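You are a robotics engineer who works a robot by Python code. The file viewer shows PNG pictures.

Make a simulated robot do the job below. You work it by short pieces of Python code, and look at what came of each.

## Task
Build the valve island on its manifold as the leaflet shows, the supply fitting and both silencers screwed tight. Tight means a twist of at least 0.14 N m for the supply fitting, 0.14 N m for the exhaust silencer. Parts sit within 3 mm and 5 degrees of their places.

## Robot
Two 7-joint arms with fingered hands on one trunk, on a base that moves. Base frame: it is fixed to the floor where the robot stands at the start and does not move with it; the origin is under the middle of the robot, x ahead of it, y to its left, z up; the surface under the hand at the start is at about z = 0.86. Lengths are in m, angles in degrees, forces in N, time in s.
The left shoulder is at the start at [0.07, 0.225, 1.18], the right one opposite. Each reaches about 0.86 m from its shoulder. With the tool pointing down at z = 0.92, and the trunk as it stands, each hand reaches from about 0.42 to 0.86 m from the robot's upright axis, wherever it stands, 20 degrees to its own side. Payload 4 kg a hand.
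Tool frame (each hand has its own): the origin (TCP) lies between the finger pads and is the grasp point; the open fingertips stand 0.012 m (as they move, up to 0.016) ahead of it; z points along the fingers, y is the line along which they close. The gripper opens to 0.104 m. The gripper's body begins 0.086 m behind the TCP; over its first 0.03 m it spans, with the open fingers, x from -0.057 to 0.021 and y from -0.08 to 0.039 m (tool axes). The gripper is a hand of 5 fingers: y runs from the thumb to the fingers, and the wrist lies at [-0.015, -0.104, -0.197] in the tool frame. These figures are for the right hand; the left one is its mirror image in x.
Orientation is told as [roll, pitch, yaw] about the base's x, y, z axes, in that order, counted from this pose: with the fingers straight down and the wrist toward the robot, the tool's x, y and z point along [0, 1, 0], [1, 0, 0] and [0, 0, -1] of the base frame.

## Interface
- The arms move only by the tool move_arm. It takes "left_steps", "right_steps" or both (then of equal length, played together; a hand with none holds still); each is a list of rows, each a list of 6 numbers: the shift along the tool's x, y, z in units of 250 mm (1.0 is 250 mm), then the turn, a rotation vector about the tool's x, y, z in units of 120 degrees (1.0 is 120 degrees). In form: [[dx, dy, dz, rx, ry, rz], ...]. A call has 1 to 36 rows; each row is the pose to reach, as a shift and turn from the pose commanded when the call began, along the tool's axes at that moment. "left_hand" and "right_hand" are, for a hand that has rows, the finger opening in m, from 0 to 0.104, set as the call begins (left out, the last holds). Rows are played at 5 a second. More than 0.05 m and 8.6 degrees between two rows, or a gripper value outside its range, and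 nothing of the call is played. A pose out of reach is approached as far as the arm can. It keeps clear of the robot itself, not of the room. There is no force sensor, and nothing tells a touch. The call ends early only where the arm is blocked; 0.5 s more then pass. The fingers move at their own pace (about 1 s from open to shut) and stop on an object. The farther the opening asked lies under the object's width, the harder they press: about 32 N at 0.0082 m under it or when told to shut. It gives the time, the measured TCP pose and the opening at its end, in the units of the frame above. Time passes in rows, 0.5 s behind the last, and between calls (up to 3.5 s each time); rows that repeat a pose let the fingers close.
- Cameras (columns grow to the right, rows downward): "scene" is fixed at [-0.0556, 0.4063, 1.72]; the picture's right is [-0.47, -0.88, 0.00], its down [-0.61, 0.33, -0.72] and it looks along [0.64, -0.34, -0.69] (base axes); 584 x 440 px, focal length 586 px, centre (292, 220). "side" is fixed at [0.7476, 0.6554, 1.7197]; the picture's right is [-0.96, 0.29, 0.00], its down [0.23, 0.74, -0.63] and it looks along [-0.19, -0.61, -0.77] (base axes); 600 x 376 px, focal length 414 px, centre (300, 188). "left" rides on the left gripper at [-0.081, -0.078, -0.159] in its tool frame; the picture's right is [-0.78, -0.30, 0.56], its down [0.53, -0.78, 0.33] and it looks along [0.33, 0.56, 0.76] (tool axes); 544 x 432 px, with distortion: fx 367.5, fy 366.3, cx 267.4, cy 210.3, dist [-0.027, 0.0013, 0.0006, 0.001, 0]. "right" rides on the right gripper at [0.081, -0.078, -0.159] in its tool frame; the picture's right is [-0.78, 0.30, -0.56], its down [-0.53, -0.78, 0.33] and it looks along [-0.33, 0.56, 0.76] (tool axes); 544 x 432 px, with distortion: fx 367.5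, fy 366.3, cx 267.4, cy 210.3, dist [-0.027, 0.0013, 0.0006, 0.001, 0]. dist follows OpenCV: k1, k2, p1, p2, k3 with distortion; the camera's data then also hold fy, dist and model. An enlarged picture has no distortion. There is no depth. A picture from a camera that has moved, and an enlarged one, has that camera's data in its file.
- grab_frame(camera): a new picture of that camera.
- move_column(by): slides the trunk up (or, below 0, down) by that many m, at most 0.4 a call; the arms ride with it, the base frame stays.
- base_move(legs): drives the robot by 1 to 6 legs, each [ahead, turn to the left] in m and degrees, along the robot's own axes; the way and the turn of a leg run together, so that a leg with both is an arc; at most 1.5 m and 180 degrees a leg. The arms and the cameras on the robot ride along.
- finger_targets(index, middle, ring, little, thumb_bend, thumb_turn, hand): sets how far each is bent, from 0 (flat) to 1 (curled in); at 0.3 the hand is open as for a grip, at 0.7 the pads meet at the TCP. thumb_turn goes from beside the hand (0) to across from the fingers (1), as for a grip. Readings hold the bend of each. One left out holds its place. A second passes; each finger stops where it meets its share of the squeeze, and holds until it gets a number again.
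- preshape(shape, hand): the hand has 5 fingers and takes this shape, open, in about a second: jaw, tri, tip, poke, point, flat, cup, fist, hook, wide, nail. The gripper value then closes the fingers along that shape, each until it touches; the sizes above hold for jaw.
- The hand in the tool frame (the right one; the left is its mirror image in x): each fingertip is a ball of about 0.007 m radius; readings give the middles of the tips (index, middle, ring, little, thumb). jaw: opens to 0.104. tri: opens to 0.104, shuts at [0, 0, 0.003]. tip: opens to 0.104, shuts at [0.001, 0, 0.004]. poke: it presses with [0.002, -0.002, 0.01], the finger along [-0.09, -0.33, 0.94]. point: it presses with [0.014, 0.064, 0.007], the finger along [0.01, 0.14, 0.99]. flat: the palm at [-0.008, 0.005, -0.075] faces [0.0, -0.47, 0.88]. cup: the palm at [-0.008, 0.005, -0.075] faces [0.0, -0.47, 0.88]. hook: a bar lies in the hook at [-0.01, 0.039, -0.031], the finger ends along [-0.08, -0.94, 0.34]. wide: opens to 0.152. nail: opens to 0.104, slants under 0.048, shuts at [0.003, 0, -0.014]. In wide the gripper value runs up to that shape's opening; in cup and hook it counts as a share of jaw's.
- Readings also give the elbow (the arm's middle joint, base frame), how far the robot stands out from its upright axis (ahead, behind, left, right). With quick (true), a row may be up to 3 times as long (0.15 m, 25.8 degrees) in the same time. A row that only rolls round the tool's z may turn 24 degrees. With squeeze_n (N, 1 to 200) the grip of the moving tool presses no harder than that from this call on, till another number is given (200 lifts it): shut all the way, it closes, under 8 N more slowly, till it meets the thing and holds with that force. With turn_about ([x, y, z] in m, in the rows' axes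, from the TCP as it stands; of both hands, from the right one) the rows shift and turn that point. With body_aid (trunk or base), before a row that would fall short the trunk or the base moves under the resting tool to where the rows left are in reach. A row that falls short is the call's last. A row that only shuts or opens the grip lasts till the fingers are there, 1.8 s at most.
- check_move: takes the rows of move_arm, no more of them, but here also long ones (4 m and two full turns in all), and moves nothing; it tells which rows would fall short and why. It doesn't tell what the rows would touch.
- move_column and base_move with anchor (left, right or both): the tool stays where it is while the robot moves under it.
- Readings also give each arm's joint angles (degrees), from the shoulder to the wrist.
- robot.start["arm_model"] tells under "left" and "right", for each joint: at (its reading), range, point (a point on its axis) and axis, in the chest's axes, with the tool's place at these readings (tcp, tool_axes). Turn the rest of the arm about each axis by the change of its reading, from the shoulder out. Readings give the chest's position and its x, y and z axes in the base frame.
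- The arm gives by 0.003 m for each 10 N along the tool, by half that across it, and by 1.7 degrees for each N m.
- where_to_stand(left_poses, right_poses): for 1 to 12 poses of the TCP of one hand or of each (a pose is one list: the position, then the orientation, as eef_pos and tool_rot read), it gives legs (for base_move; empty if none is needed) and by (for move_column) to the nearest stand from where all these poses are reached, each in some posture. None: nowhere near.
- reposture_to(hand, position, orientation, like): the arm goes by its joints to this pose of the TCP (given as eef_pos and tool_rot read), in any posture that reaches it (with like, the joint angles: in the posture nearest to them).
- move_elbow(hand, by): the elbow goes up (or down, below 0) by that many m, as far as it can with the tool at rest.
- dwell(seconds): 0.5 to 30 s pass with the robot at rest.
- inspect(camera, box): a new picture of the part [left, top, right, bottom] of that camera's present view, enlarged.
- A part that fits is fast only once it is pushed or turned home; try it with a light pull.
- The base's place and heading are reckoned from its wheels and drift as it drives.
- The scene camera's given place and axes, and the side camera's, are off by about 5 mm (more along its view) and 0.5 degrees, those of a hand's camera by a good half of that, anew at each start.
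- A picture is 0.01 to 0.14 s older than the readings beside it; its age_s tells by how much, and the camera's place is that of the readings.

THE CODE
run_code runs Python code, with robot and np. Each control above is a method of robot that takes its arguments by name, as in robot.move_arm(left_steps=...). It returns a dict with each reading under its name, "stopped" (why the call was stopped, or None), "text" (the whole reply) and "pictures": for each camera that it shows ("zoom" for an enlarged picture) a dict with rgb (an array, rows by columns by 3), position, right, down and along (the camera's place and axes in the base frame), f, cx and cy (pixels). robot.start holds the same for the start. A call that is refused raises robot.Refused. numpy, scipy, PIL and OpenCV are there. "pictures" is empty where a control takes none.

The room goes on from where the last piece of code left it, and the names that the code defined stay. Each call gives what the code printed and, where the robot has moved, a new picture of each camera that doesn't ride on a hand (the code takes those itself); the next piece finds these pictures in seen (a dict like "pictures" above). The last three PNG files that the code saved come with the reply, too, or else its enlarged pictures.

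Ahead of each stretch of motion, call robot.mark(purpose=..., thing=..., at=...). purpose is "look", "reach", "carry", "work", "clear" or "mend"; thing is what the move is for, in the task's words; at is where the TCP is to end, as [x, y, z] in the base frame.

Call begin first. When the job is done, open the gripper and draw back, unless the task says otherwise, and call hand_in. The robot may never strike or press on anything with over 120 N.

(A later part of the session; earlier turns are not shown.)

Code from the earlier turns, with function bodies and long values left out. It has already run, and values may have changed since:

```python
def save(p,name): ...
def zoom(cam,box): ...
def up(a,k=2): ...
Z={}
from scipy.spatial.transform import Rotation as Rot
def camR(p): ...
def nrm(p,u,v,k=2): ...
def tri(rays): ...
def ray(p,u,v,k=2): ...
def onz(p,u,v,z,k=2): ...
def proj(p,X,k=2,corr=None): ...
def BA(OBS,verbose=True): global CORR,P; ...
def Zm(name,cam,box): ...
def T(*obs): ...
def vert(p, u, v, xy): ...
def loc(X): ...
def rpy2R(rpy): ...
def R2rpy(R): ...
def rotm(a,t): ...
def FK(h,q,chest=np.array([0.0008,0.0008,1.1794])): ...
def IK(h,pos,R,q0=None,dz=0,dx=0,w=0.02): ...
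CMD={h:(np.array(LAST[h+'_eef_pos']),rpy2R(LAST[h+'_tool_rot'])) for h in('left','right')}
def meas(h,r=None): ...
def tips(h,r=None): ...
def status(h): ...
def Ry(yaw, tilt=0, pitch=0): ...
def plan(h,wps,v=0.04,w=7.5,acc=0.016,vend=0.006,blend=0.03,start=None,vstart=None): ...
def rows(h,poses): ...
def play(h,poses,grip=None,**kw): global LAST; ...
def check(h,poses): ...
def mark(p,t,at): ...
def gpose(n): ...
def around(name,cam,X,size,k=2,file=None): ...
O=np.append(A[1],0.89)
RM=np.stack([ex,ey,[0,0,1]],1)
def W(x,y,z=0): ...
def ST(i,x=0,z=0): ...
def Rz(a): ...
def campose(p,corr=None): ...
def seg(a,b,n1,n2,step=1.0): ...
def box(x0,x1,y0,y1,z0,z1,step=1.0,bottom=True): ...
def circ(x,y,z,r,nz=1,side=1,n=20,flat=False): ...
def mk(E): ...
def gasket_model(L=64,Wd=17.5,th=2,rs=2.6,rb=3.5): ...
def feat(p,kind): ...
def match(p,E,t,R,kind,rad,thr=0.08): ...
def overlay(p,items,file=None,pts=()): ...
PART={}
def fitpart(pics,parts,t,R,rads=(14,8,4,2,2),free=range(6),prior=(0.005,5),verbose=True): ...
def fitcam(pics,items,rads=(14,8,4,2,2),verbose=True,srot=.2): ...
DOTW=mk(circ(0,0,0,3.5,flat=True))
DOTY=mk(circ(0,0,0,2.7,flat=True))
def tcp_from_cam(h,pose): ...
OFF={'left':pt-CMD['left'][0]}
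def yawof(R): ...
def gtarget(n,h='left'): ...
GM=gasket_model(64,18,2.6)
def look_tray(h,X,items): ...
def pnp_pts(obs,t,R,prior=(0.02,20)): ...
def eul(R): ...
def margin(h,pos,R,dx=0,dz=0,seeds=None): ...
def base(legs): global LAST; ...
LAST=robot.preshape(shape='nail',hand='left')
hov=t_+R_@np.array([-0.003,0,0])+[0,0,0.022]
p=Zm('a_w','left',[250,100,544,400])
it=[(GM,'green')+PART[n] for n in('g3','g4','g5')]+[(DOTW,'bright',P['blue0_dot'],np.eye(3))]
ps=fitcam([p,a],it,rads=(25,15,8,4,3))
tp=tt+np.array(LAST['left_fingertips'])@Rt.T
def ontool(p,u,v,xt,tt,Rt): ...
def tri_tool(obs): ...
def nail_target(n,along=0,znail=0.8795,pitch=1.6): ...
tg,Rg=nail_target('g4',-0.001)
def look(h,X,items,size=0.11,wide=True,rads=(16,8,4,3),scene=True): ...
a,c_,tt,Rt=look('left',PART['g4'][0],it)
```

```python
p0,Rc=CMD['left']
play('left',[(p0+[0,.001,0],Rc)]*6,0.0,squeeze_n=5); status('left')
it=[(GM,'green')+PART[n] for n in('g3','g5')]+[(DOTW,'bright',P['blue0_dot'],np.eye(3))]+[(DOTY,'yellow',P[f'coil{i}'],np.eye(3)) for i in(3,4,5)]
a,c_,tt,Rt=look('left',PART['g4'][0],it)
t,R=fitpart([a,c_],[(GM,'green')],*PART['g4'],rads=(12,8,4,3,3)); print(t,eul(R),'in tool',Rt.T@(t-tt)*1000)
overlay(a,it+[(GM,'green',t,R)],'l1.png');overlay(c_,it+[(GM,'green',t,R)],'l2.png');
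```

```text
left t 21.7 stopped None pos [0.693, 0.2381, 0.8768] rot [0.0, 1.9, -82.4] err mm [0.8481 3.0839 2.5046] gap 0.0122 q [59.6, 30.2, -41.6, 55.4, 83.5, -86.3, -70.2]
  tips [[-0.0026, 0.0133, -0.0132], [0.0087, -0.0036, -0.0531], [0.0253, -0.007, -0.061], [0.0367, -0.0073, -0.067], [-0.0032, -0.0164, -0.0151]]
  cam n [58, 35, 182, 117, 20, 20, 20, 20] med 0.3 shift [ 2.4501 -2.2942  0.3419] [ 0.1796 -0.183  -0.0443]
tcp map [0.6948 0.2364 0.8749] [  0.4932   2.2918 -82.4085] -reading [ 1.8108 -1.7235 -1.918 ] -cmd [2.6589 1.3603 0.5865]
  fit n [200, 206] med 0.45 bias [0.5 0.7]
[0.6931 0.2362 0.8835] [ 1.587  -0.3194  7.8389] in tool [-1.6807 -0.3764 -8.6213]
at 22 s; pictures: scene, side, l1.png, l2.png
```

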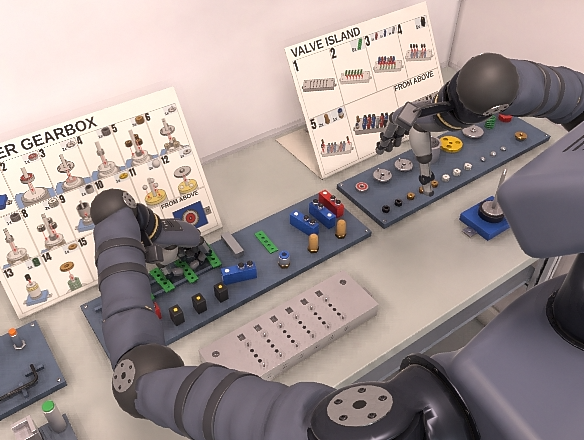

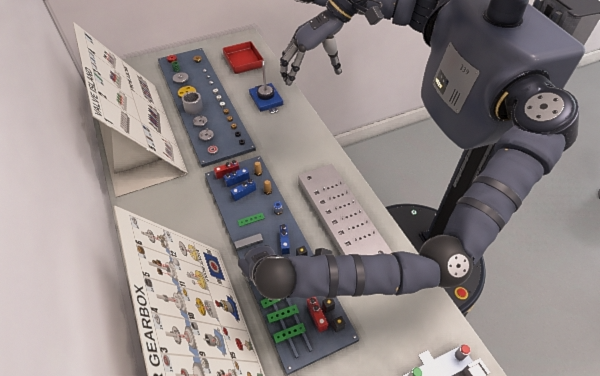

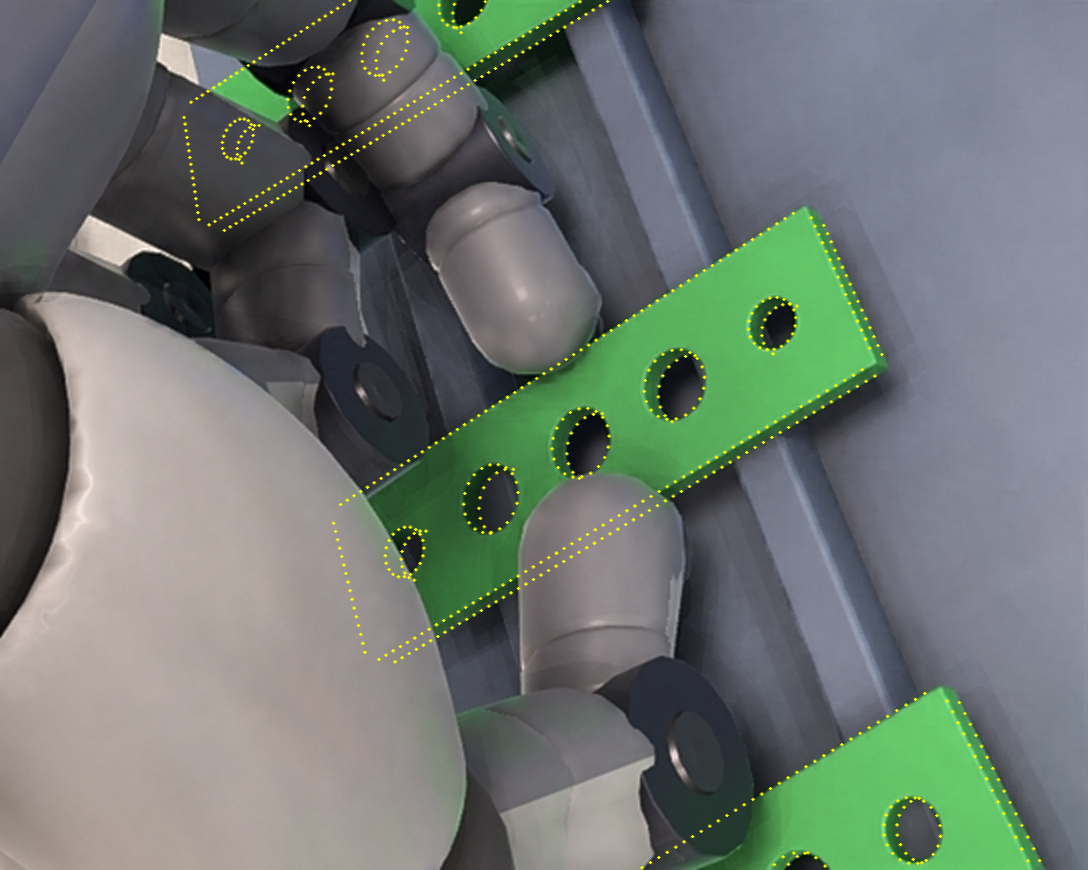

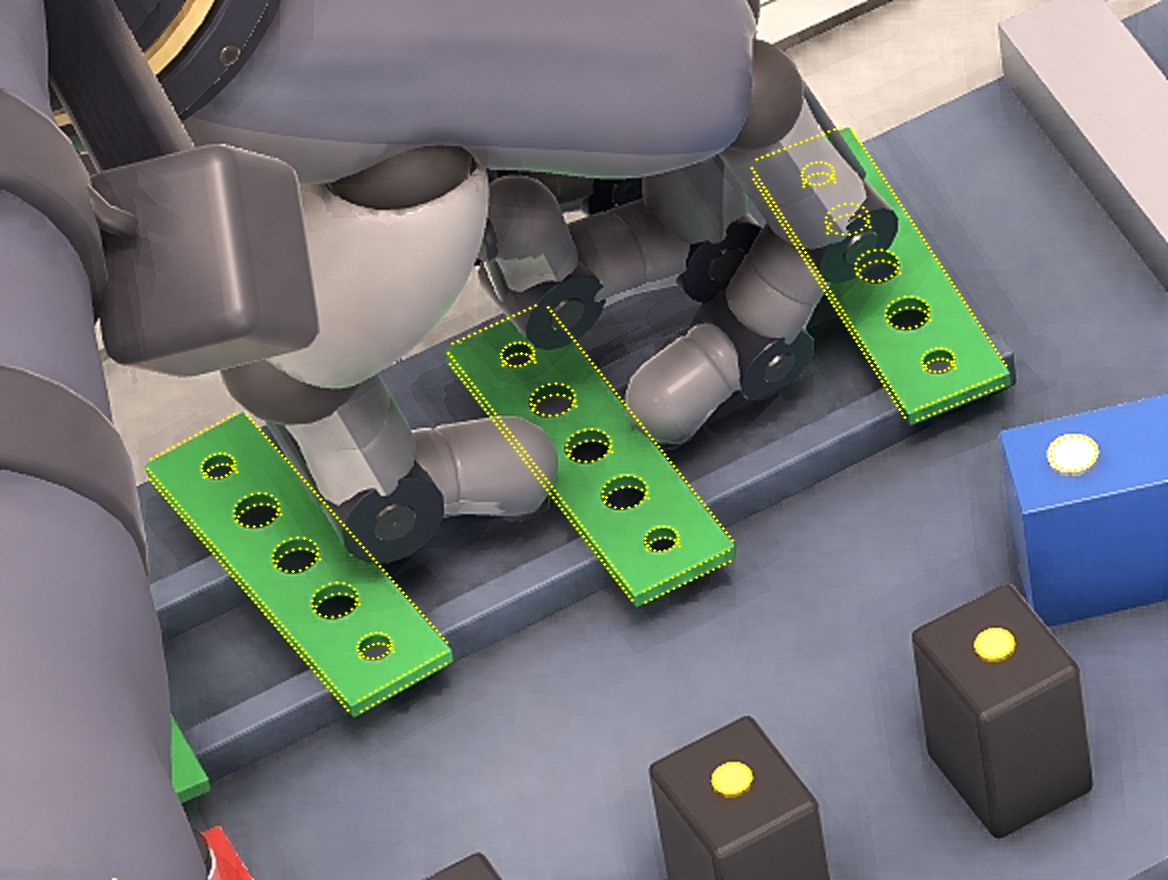

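```python
GRASP=(Rt.T@(t-tt),Rt.T@R)
p0,Rc=CMD['left']
mark('carry','gasket',ST(6,0,-5))
play('left',[(p0+[0,0,dz],Rc) for dz in(.004,.011,.019,.027,.035,.042)]); status('left')
def held(h,X,items,model,grasp,size=0.11,rads=(12,8,4,3,3),extra=()):
    a,c_,tt,Rt=look(h,X,items,size)
    pics=[a,c_]+[around('a_s' if e=='side' else 'a_o',e,X,size) for e in extra]
    t,R=fitpart(pics,model,tt+Rt@grasp[0],Rt@grasp[1],rads=rads); g=(Rt.T@(t-tt),Rt.T@R)
    print('part',t,eul(R),'in tool',g[0]*1000,'change',(g[0]-grasp[0])*1000,np.degrees(Rot.from_matrix(g[1]@grasp[1].T).as_rotvec()))
    its=items+[(E,k,t,R) for E,k in model]
    overlay(a,its,'l1.png');overlay(c_,its,'l2.png')
    if extra: overlay(pics[2],its,'l3.png')
    return t,R,g,tt,Rt
t,R,GRASP,tt,Rt=held('left',PART['g4'][0]+[0,0,.042],it,[(GM,'green')],GRASP)
```

```text
left t 23.2 stopped None pos [0.692, 0.2376, 0.9183] rot [0.0, 1.9, -82.4] err mm [-0.1519  2.5839  2.0046] gap 0.0119 q [62.5, 31.0, -40.7, 58.0, 84.0, -89.9, -66.5]
  tips [[-0.0026, 0.0133, -0.0132], [0.0094, -0.0029, -0.0564], [0.025, -0.0065, -0.0643], [0.0365, -0.0062, -0.0686], [-0.0032, -0.0164, -0.0151]]
  cam n [40, 162, 232, 171, 20, 20, 20, 20] med 0.34 shift [ 3.2303 -2.0898  1.0872] [ 0.0566 -0.1729 -0.0094]
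tcp map [0.6945 0.2362 0.9169] [  0.501    2.1683 -82.3789] -reading [ 2.4914 -1.4116 -1.4047] -cmd [2.3396 1.1723 0.5999]
  fit n [202, 227] med 0.42 bias [-0.1 -0.3]
part [0.6925 0.2362 0.9255] [ 0.4605 -2.3398  8.1707] in tool [-1.867  -0.609  -8.6018] change [-0.1863 -0.2326  0.0195] [-0.9855  2.0081 -0.3633]
at 23 s; pictures: scene, side, l1.png, l2.png
```

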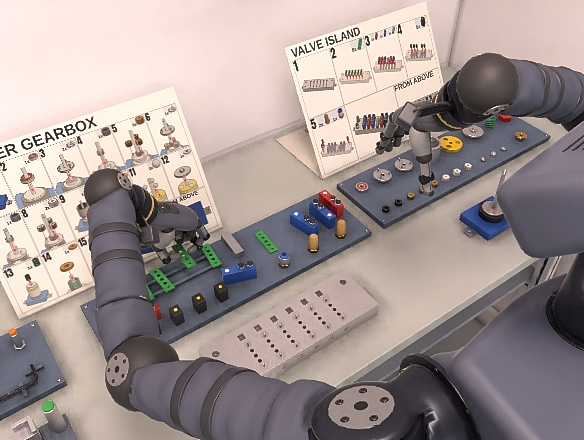

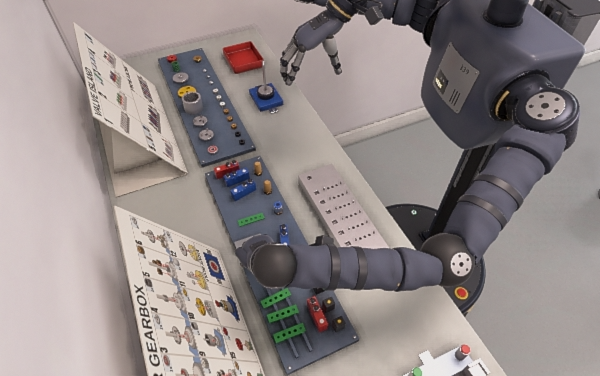

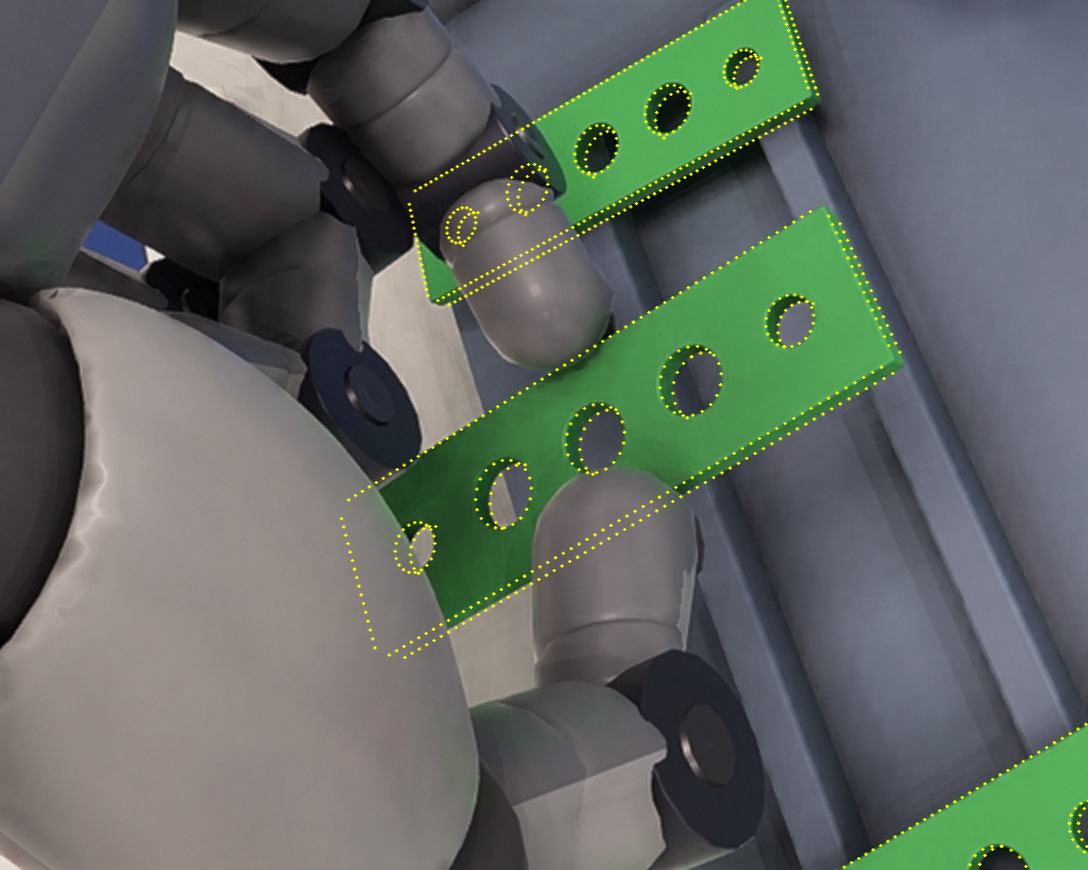

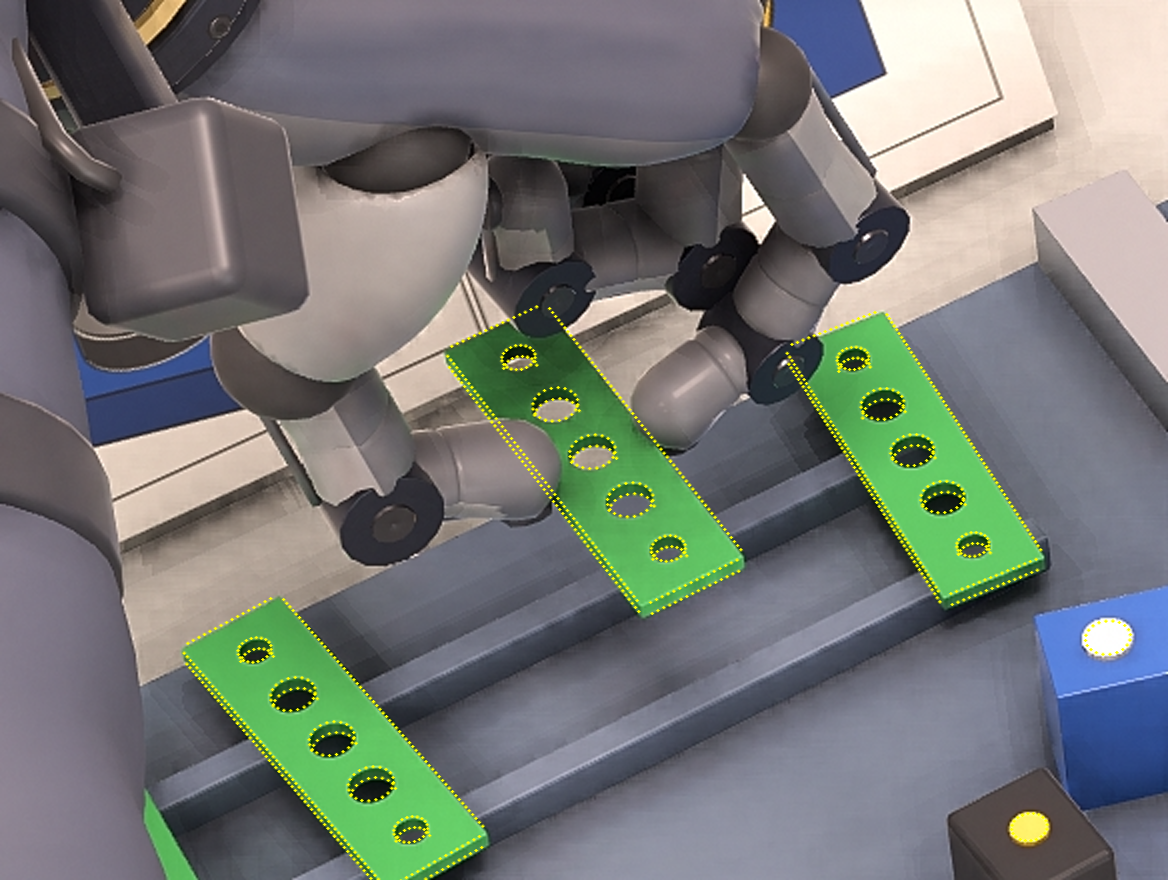

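```python
def flatseg(a,b,out,step=1.):
    out=np.array(out,float); return seg(a,b,[0,0,1],out*1e-3+[0,0,-1],step)
def flatrect(x0,x1,y0,y1,z,step=1.):
    return flatseg([x0,y0,z],[x1,y0,z],[0,-1,0],step)+flatseg([x0,y1,z],[x1,y1,z],[0,1,0],step)+flatseg([x0,y0,z],[x0,y1,z],[-1,0,0],step)+flatseg([x1,y0,z],[x1,y1,z],[1,0,0],step)
HOLES={'Lfar':loc(P['holeL_far'])[:2],'Lnear':loc(P['holeL_near'])[:2],'R':loc(P['holeR'])[:2]}; print(HOLES)
def man_items(ports=range(1,7),socks=range(1,7),holes=('Lfar','Lnear','R'),outline=True):
    it=[]
    if len(ports): it.append((mk(sum([circ(x,-33*(i-1),.45,3.45,flat=True) for i in ports for x in(-12,0,12)],[])),'dark',O,RM))
    if len(socks): it.append((mk(sum([flatrect(39.2,51.2,-33*(i-1)-5.5,-33*(i-1)+5.5,0) for i in socks],[])),'dark',O,RM))
    if len(holes): it.append((mk(sum([circ(*HOLES[k],0,6.45,flat=True,n=30) for k in holes],[])),'dark',O,RM))
    if outline: it.append((mk(flatrect(-35.6,63.4,-237.3,72.2,0,3)),'rgb',O,RM))
    return it
def tool_for(part_t,part_R,grasp):
    Rt=part_R@grasp[1].T; return part_t-Rt@grasp[0],Rt
tg,Rg=tool_for(ST(6,0,17),RM,GRASP); print(tg,R2rpy(Rg))
p0,Rc=CMD['left']
ps=plan('left',[(np.array([0.66,0.21,0.94]),Rc),(tg-OFF['left']+[0.02,0.02,0.04],Rg),(tg-OFF['left'],Rg)],v=.035,vend=.004); print(len(ps),check('left',ps))
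play('left',ps); status('left')
MI=man_items()
t,R,GRASP,tt,Rt=held('left',ST(6,0,8),MI,[(GM,'green')],GRASP,extra=['side']); print('loc',loc(t),eul(RM.T@R))
```

```text
{'Lfar': array([41.1335, 52.3628]), 'Lnear': array([-10.9945,  52.3825]), 'R': array([  41.3619, -217.7155])}
[0.4778 0.039  0.8983] [ -1.8352   1.6836 -83.2046]
12 every row is in reach
left fingertips at the last pose, as now bent (base frame): [[0.477, 0.025, 0.911], [0.489, 0.041, 0.955], [0.504, 0.046, 0.962], [0.515, 0.047, 0.966], [0.474, 0.054, 0.914]]
left t 26.1 stopped None pos [0.4776, 0.0406, 0.8988] rot [-1.7, 1.7, -83.0] err mm [2.0976 2.8033 1.0712] gap 0.0119 q [43.8, 31.8, -49.1, 115.5, 71.3, -81.5, -18.2]
  tips [[-0.0026, 0.0133, -0.0132], [0.0094, -0.0029, -0.0564], [0.025, -0.0065, -0.0643], [0.0365, -0.0062, -0.0686], [-0.0032, -0.0164, -0.0151]]
  cam n [42, 28, 58, 13, 40] med 0.21 shift [ 4.0858 -1.6432 -1.6992] [-0.1473 -0.0683 -0.0979]
tcp map [0.4797 0.0386 0.8962] [ -1.4571   1.8177 -83.2311] -reading [ 2.0617 -2.044  -2.6117] -cmd [ 4.1593  0.7594 -1.5405]
  fit n [194, 137, 146] med 0.44 bias [-0.7  0.4 -0.2]
part [0.4771 0.0394 0.9068] [ 1.4242 -1.2744  6.718 ] in tool [ -2.7315  -1.4535 -10.5188] change [-0.8645 -0.8444 -1.917 ] [1.3142 0.9089 0.596 ]
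loc [   0.8875 -164.8715   16.8139] [ 1.4242 -1.2744 -0.7149]
at 26 s; pictures: scene, side, l1.png, l2.png, l3.png
```

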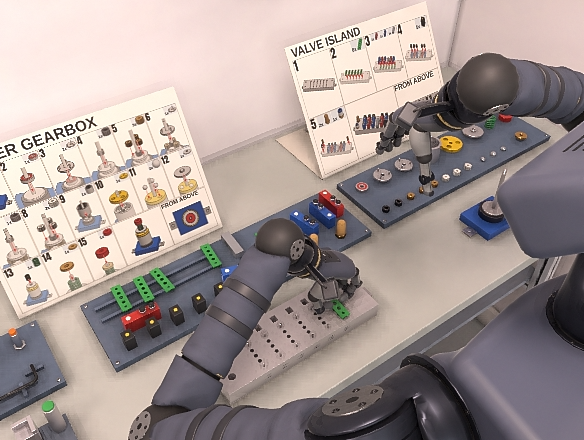

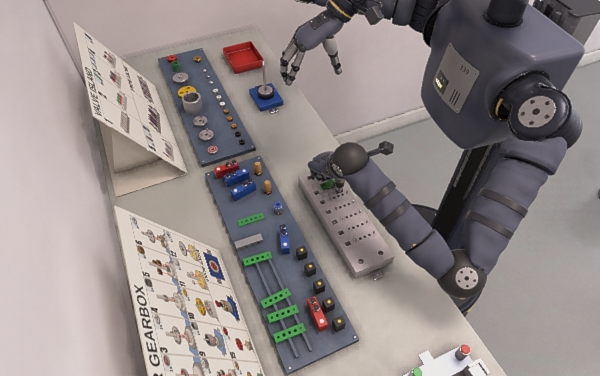

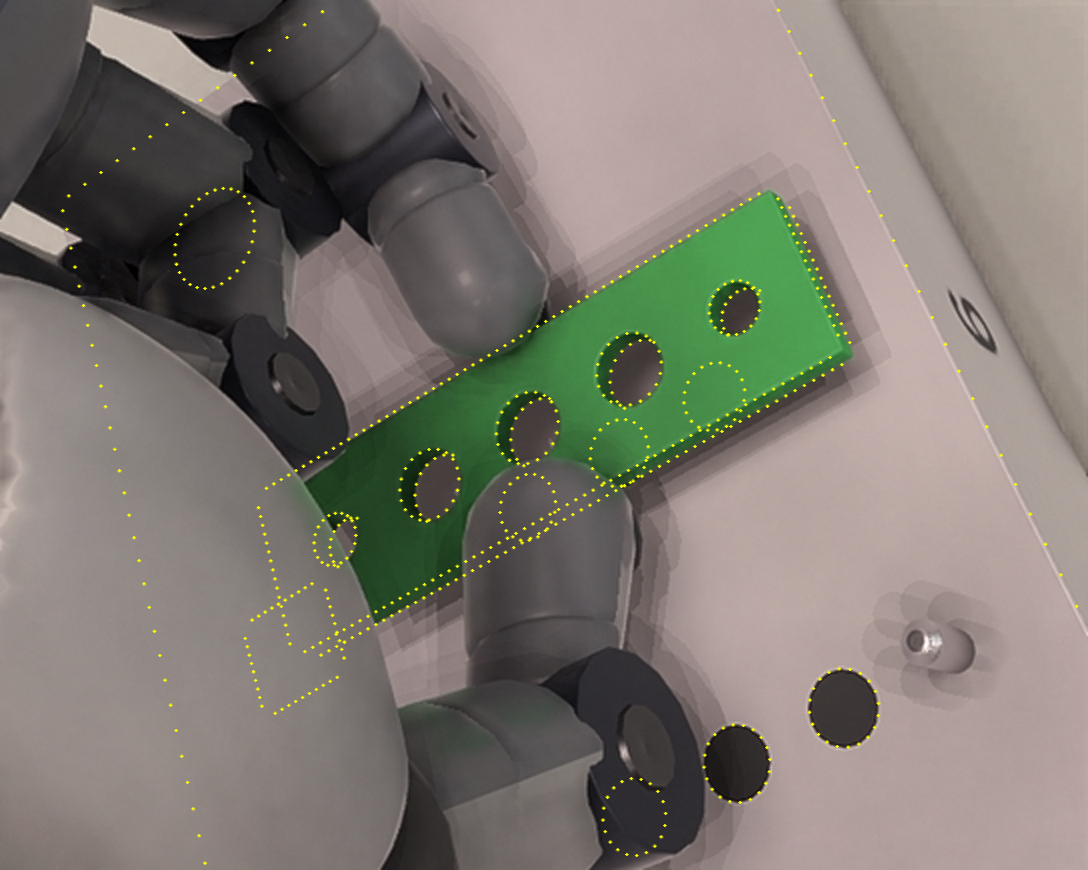

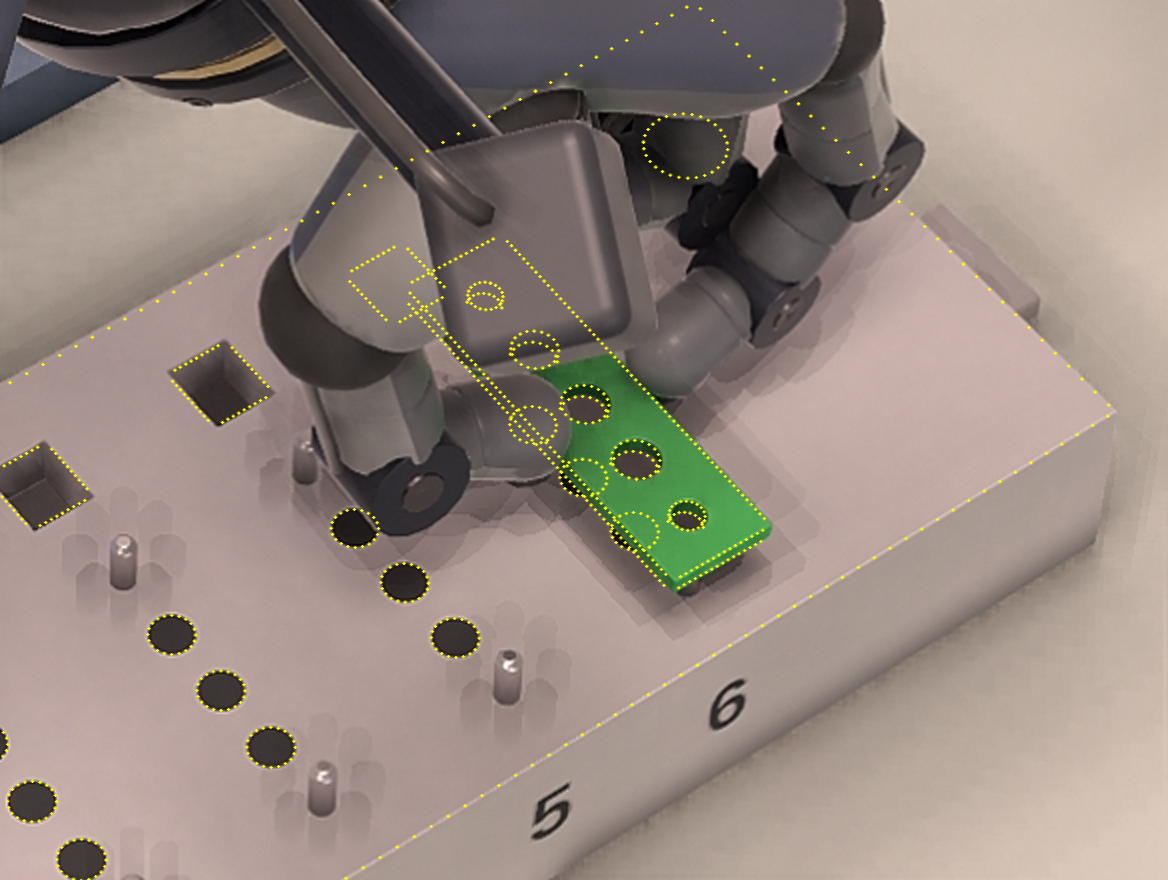

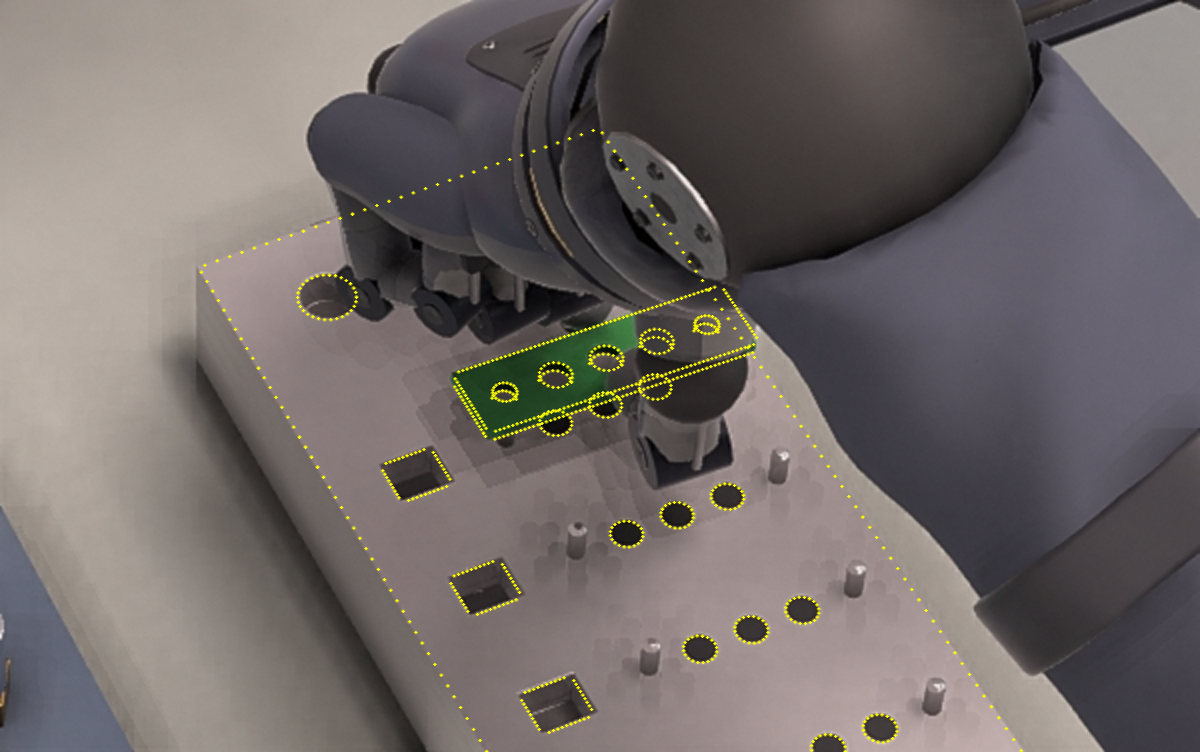

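```python
t2,R2=fitpart([Z['a_c'],Z['a_s']],[(GM,'green')],t,R,rads=(4,3,3)); print('fixed cams only',loc(t2),eul(RM.T@R2))
def correct(h,t,R,t_goal,R_goal,level=True):
    """commanded pose that brings the part from (t,R) to the goal"""
    p0,Rc=CMD[h]; dR=R_goal@R.T if level else Rz(yawof(R_goal)-yawof(R)); pa=p0+OFF[h]
    return t_goal+dR@(pa-t)-OFF[h],dR@Rc
def look(h,X,items,size=0.11,wide=True,rads=(16,8,4,3),scene=True):
    a=around('a_l',h,X,size); pics=[a]
    if wide: pics.append(Zm('a_w',h,[244,192,544,432] if h=='left' else [0,192,300,432])); pics.append(Zm('a_w2',h,[244,0,544,240] if h=='left' else [0,0,300,240]))
    ps=fitcam(pics,items,rads=rads); tt,Rt=tcp_from_cam(h,ps); OFF[h]=tt-CMD[h][0]
    print('tcp map',tt,R2rpy(Rt),'-reading',(tt-meas(h)[0])*1000,'-cmd',OFF[h]*1000)
    return a,(around('a_c','scene',X,size) if scene else None),tt,Rt
g=correct('left',t,R,ST(6,0,12.8),RM,level=False)
play('left',plan('left',[g],v=.004,vend=.002)); status('left')
t,R,GRASP,tt,Rt=held('left',ST(6,0,8),MI,[(GM,'green')],GRASP,extra=['side']); print('loc',loc(t),eul(RM.T@R))
t2,R2=fitpart([Z['a_c'],Z['a_s']],[(GM,'green')],t,R,rads=(4,3,3)); print('fixed cams only',loc(t2),eul(RM.T@R2))
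overlay(Z['a_w'],MI,'l3.png');
```

```text
fit n [139, 147] med 0.32 bias [-0.  -0.4]
fixed cams only [   1.0116 -165.2269   16.6243] [ 1.1085 -2.2541 -0.1256]
left t 26.8 stopped None pos [0.4763, 0.0384, 0.8945] rot [-1.8, 1.8, -82.0] err mm [1.651  0.8133 0.7851] gap 0.0118 q [43.2, 31.9, -49.4, 115.9, 70.1, -81.0, -17.1]
  tips [[-0.0026, 0.0133, -0.0132], [0.0094, -0.0029, -0.0564], [0.0249, -0.005, -0.0643], [0.0365, -0.0062, -0.0686], [-0.0024, -0.0154, -0.0147]]
  cam n [32, 30, 93, 33, 7] med 0.23 shift [ 3.683  -1.8369 -0.1891] [-0.0118  0.0746 -0.0738]
tcp map [0.478  0.0377 0.8925] [ -1.7234   1.9535 -82.0845] -reading [ 1.7275 -0.6644 -2.0343] -cmd [ 3.3785  0.149  -1.2492]
  fit n [192, 139, 146] med 0.38 bias [-0.6 -0.  -0.3]
part [0.4761 0.0383 0.9025] [ 1.6449 -1.6608  5.8074] in tool [-2.1256 -1.1535 -9.9255] change [0.6059 0.3    0.5932] [0.134  0.7241 2.0347]
loc [  -0.2221 -165.822    12.4842] [ 1.6449 -1.6608 -1.6256]
  fit n [138, 148] med 0.28 bias [-0.1 -0.4]
fixed cams only [  -0.2023 -166.1451   12.2175] [ 1.2475 -2.2269 -1.4659]
at 27 s; pictures: scene, side, l1.png, l2.png, l3.png
```

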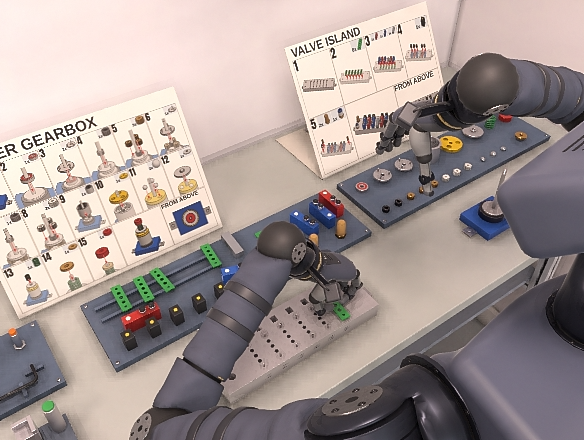

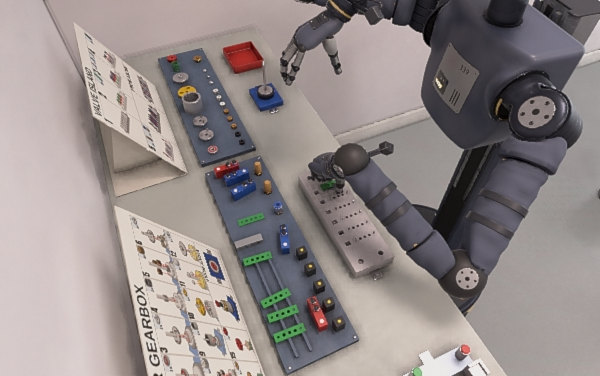

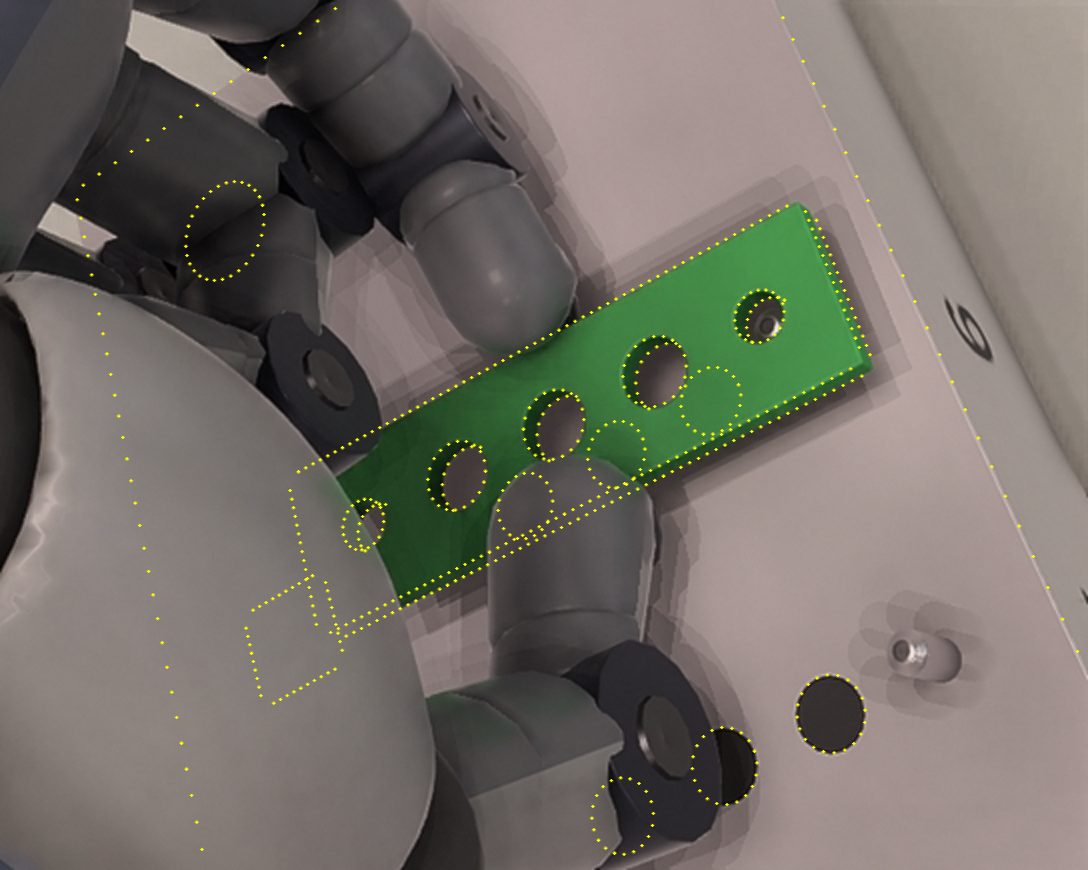

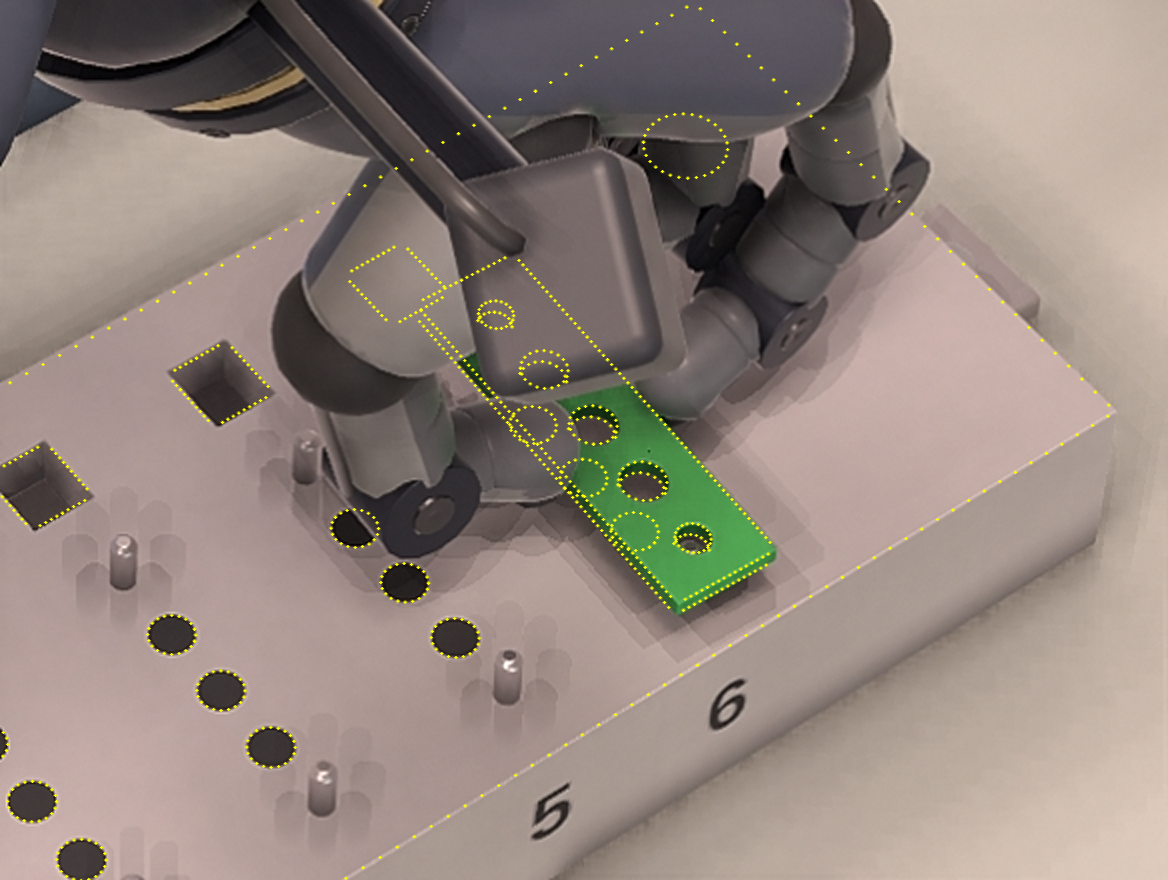

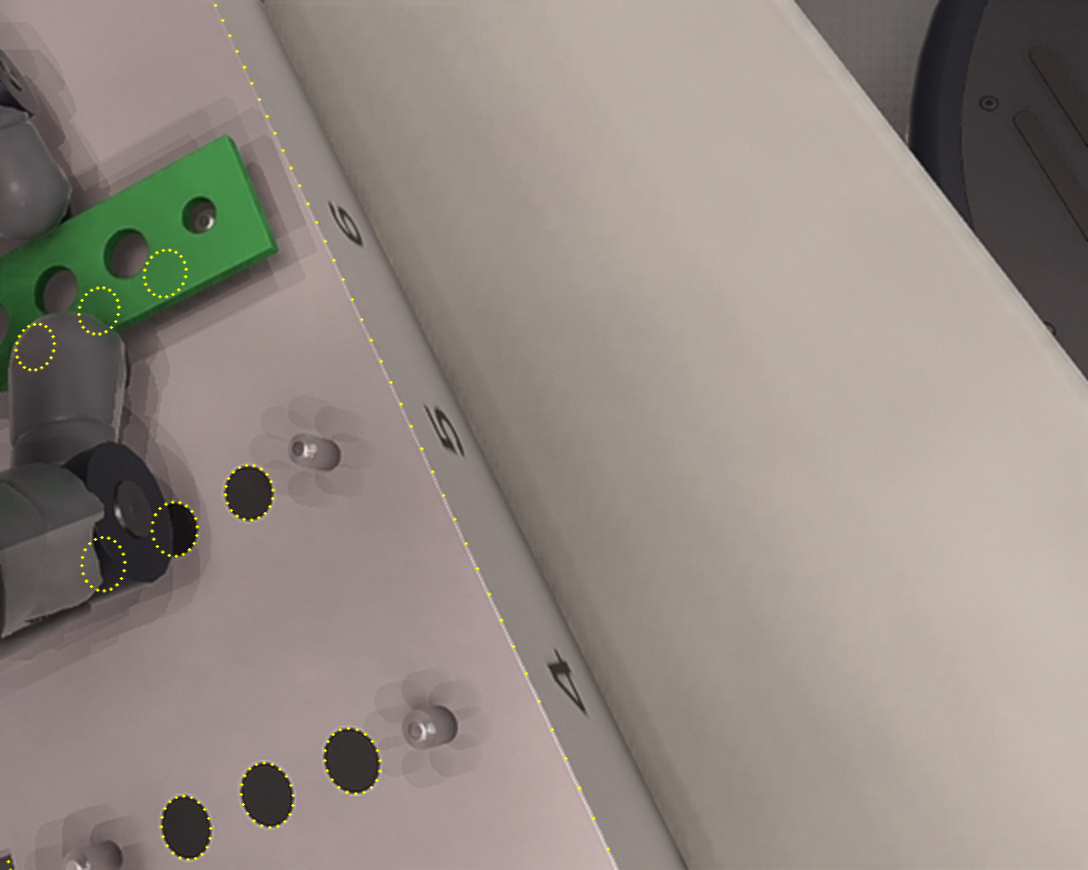

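```python
x,e=T(('a_l',902,650),('a_c',509,655)); print('pin top',loc(x),e*1000)
p0,Rc=CMD['left']; p1=p0+RM@[0.0002,0.0011,0]
play('left',[(p1,Rc),(p1+[0,0,-.001],Rc)]); status('left')
t,R,GRASP,tt,Rt=held('left',ST(6,0,8),MI,[(GM,'green')],GRASP,extra=['side']); print('loc',loc(t),eul(RM.T@R))
t2,R2=fitpart([Z['a_c'],Z['a_s']],[(GM,'green')],t,R,rads=(4,3,3)); print('fixed cams only',loc(t2),eul(RM.T@R2))
```

```text
pin top [ -23.8945 -132.04      9.3755] 0.043585561907614666
left t 27.6 stopped None pos [0.476, 0.0394, 0.8937] rot [-1.9, 1.7, -82.0] err mm [1.295  0.6967 0.9851] gap 0.0118 q [43.0, 32.0, -49.4, 115.8, 70.1, -80.8, -17.3]
  tips [[-0.0026, 0.0133, -0.0132], [0.0094, -0.0029, -0.0564], [0.0249, -0.005, -0.0643], [0.0365, -0.0062, -0.0686], [-0.0026, -0.0149, -0.0151]]
  cam n [36, 34, 94, 33, 11] med 0.24 shift [ 3.7609 -1.7706 -0.4429] [-0.0371  0.1384 -0.0043]
tcp map [0.4784 0.0385 0.8909] [ -1.6523   1.934  -82.0668] -reading [ 2.4361 -0.8976 -2.7747] -cmd [ 3.731  -0.2009 -1.7896]
  fit n [192, 135, 145] med 0.43 bias [-0.5  0.  -0.3]
part [0.4764 0.0391 0.9011] [ 2.0475 -2.4115  5.8928] in tool [ -2.2546  -1.2326 -10.1177] change [-0.129  -0.0791 -0.1921] [ 0.3911  0.6905 -0.1195]
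loc [   0.1456 -165.0404   11.1396] [ 2.0475 -2.4115 -1.5401]
  fit n [137, 146] med 0.28 bias [-0.1 -0.4]
fixed cams only [   0.1725 -165.3947   10.8029] [ 1.3549 -3.0122 -1.3826]
at 28 s; pictures: scene, side, l1.png, l2.png, l3.png
```

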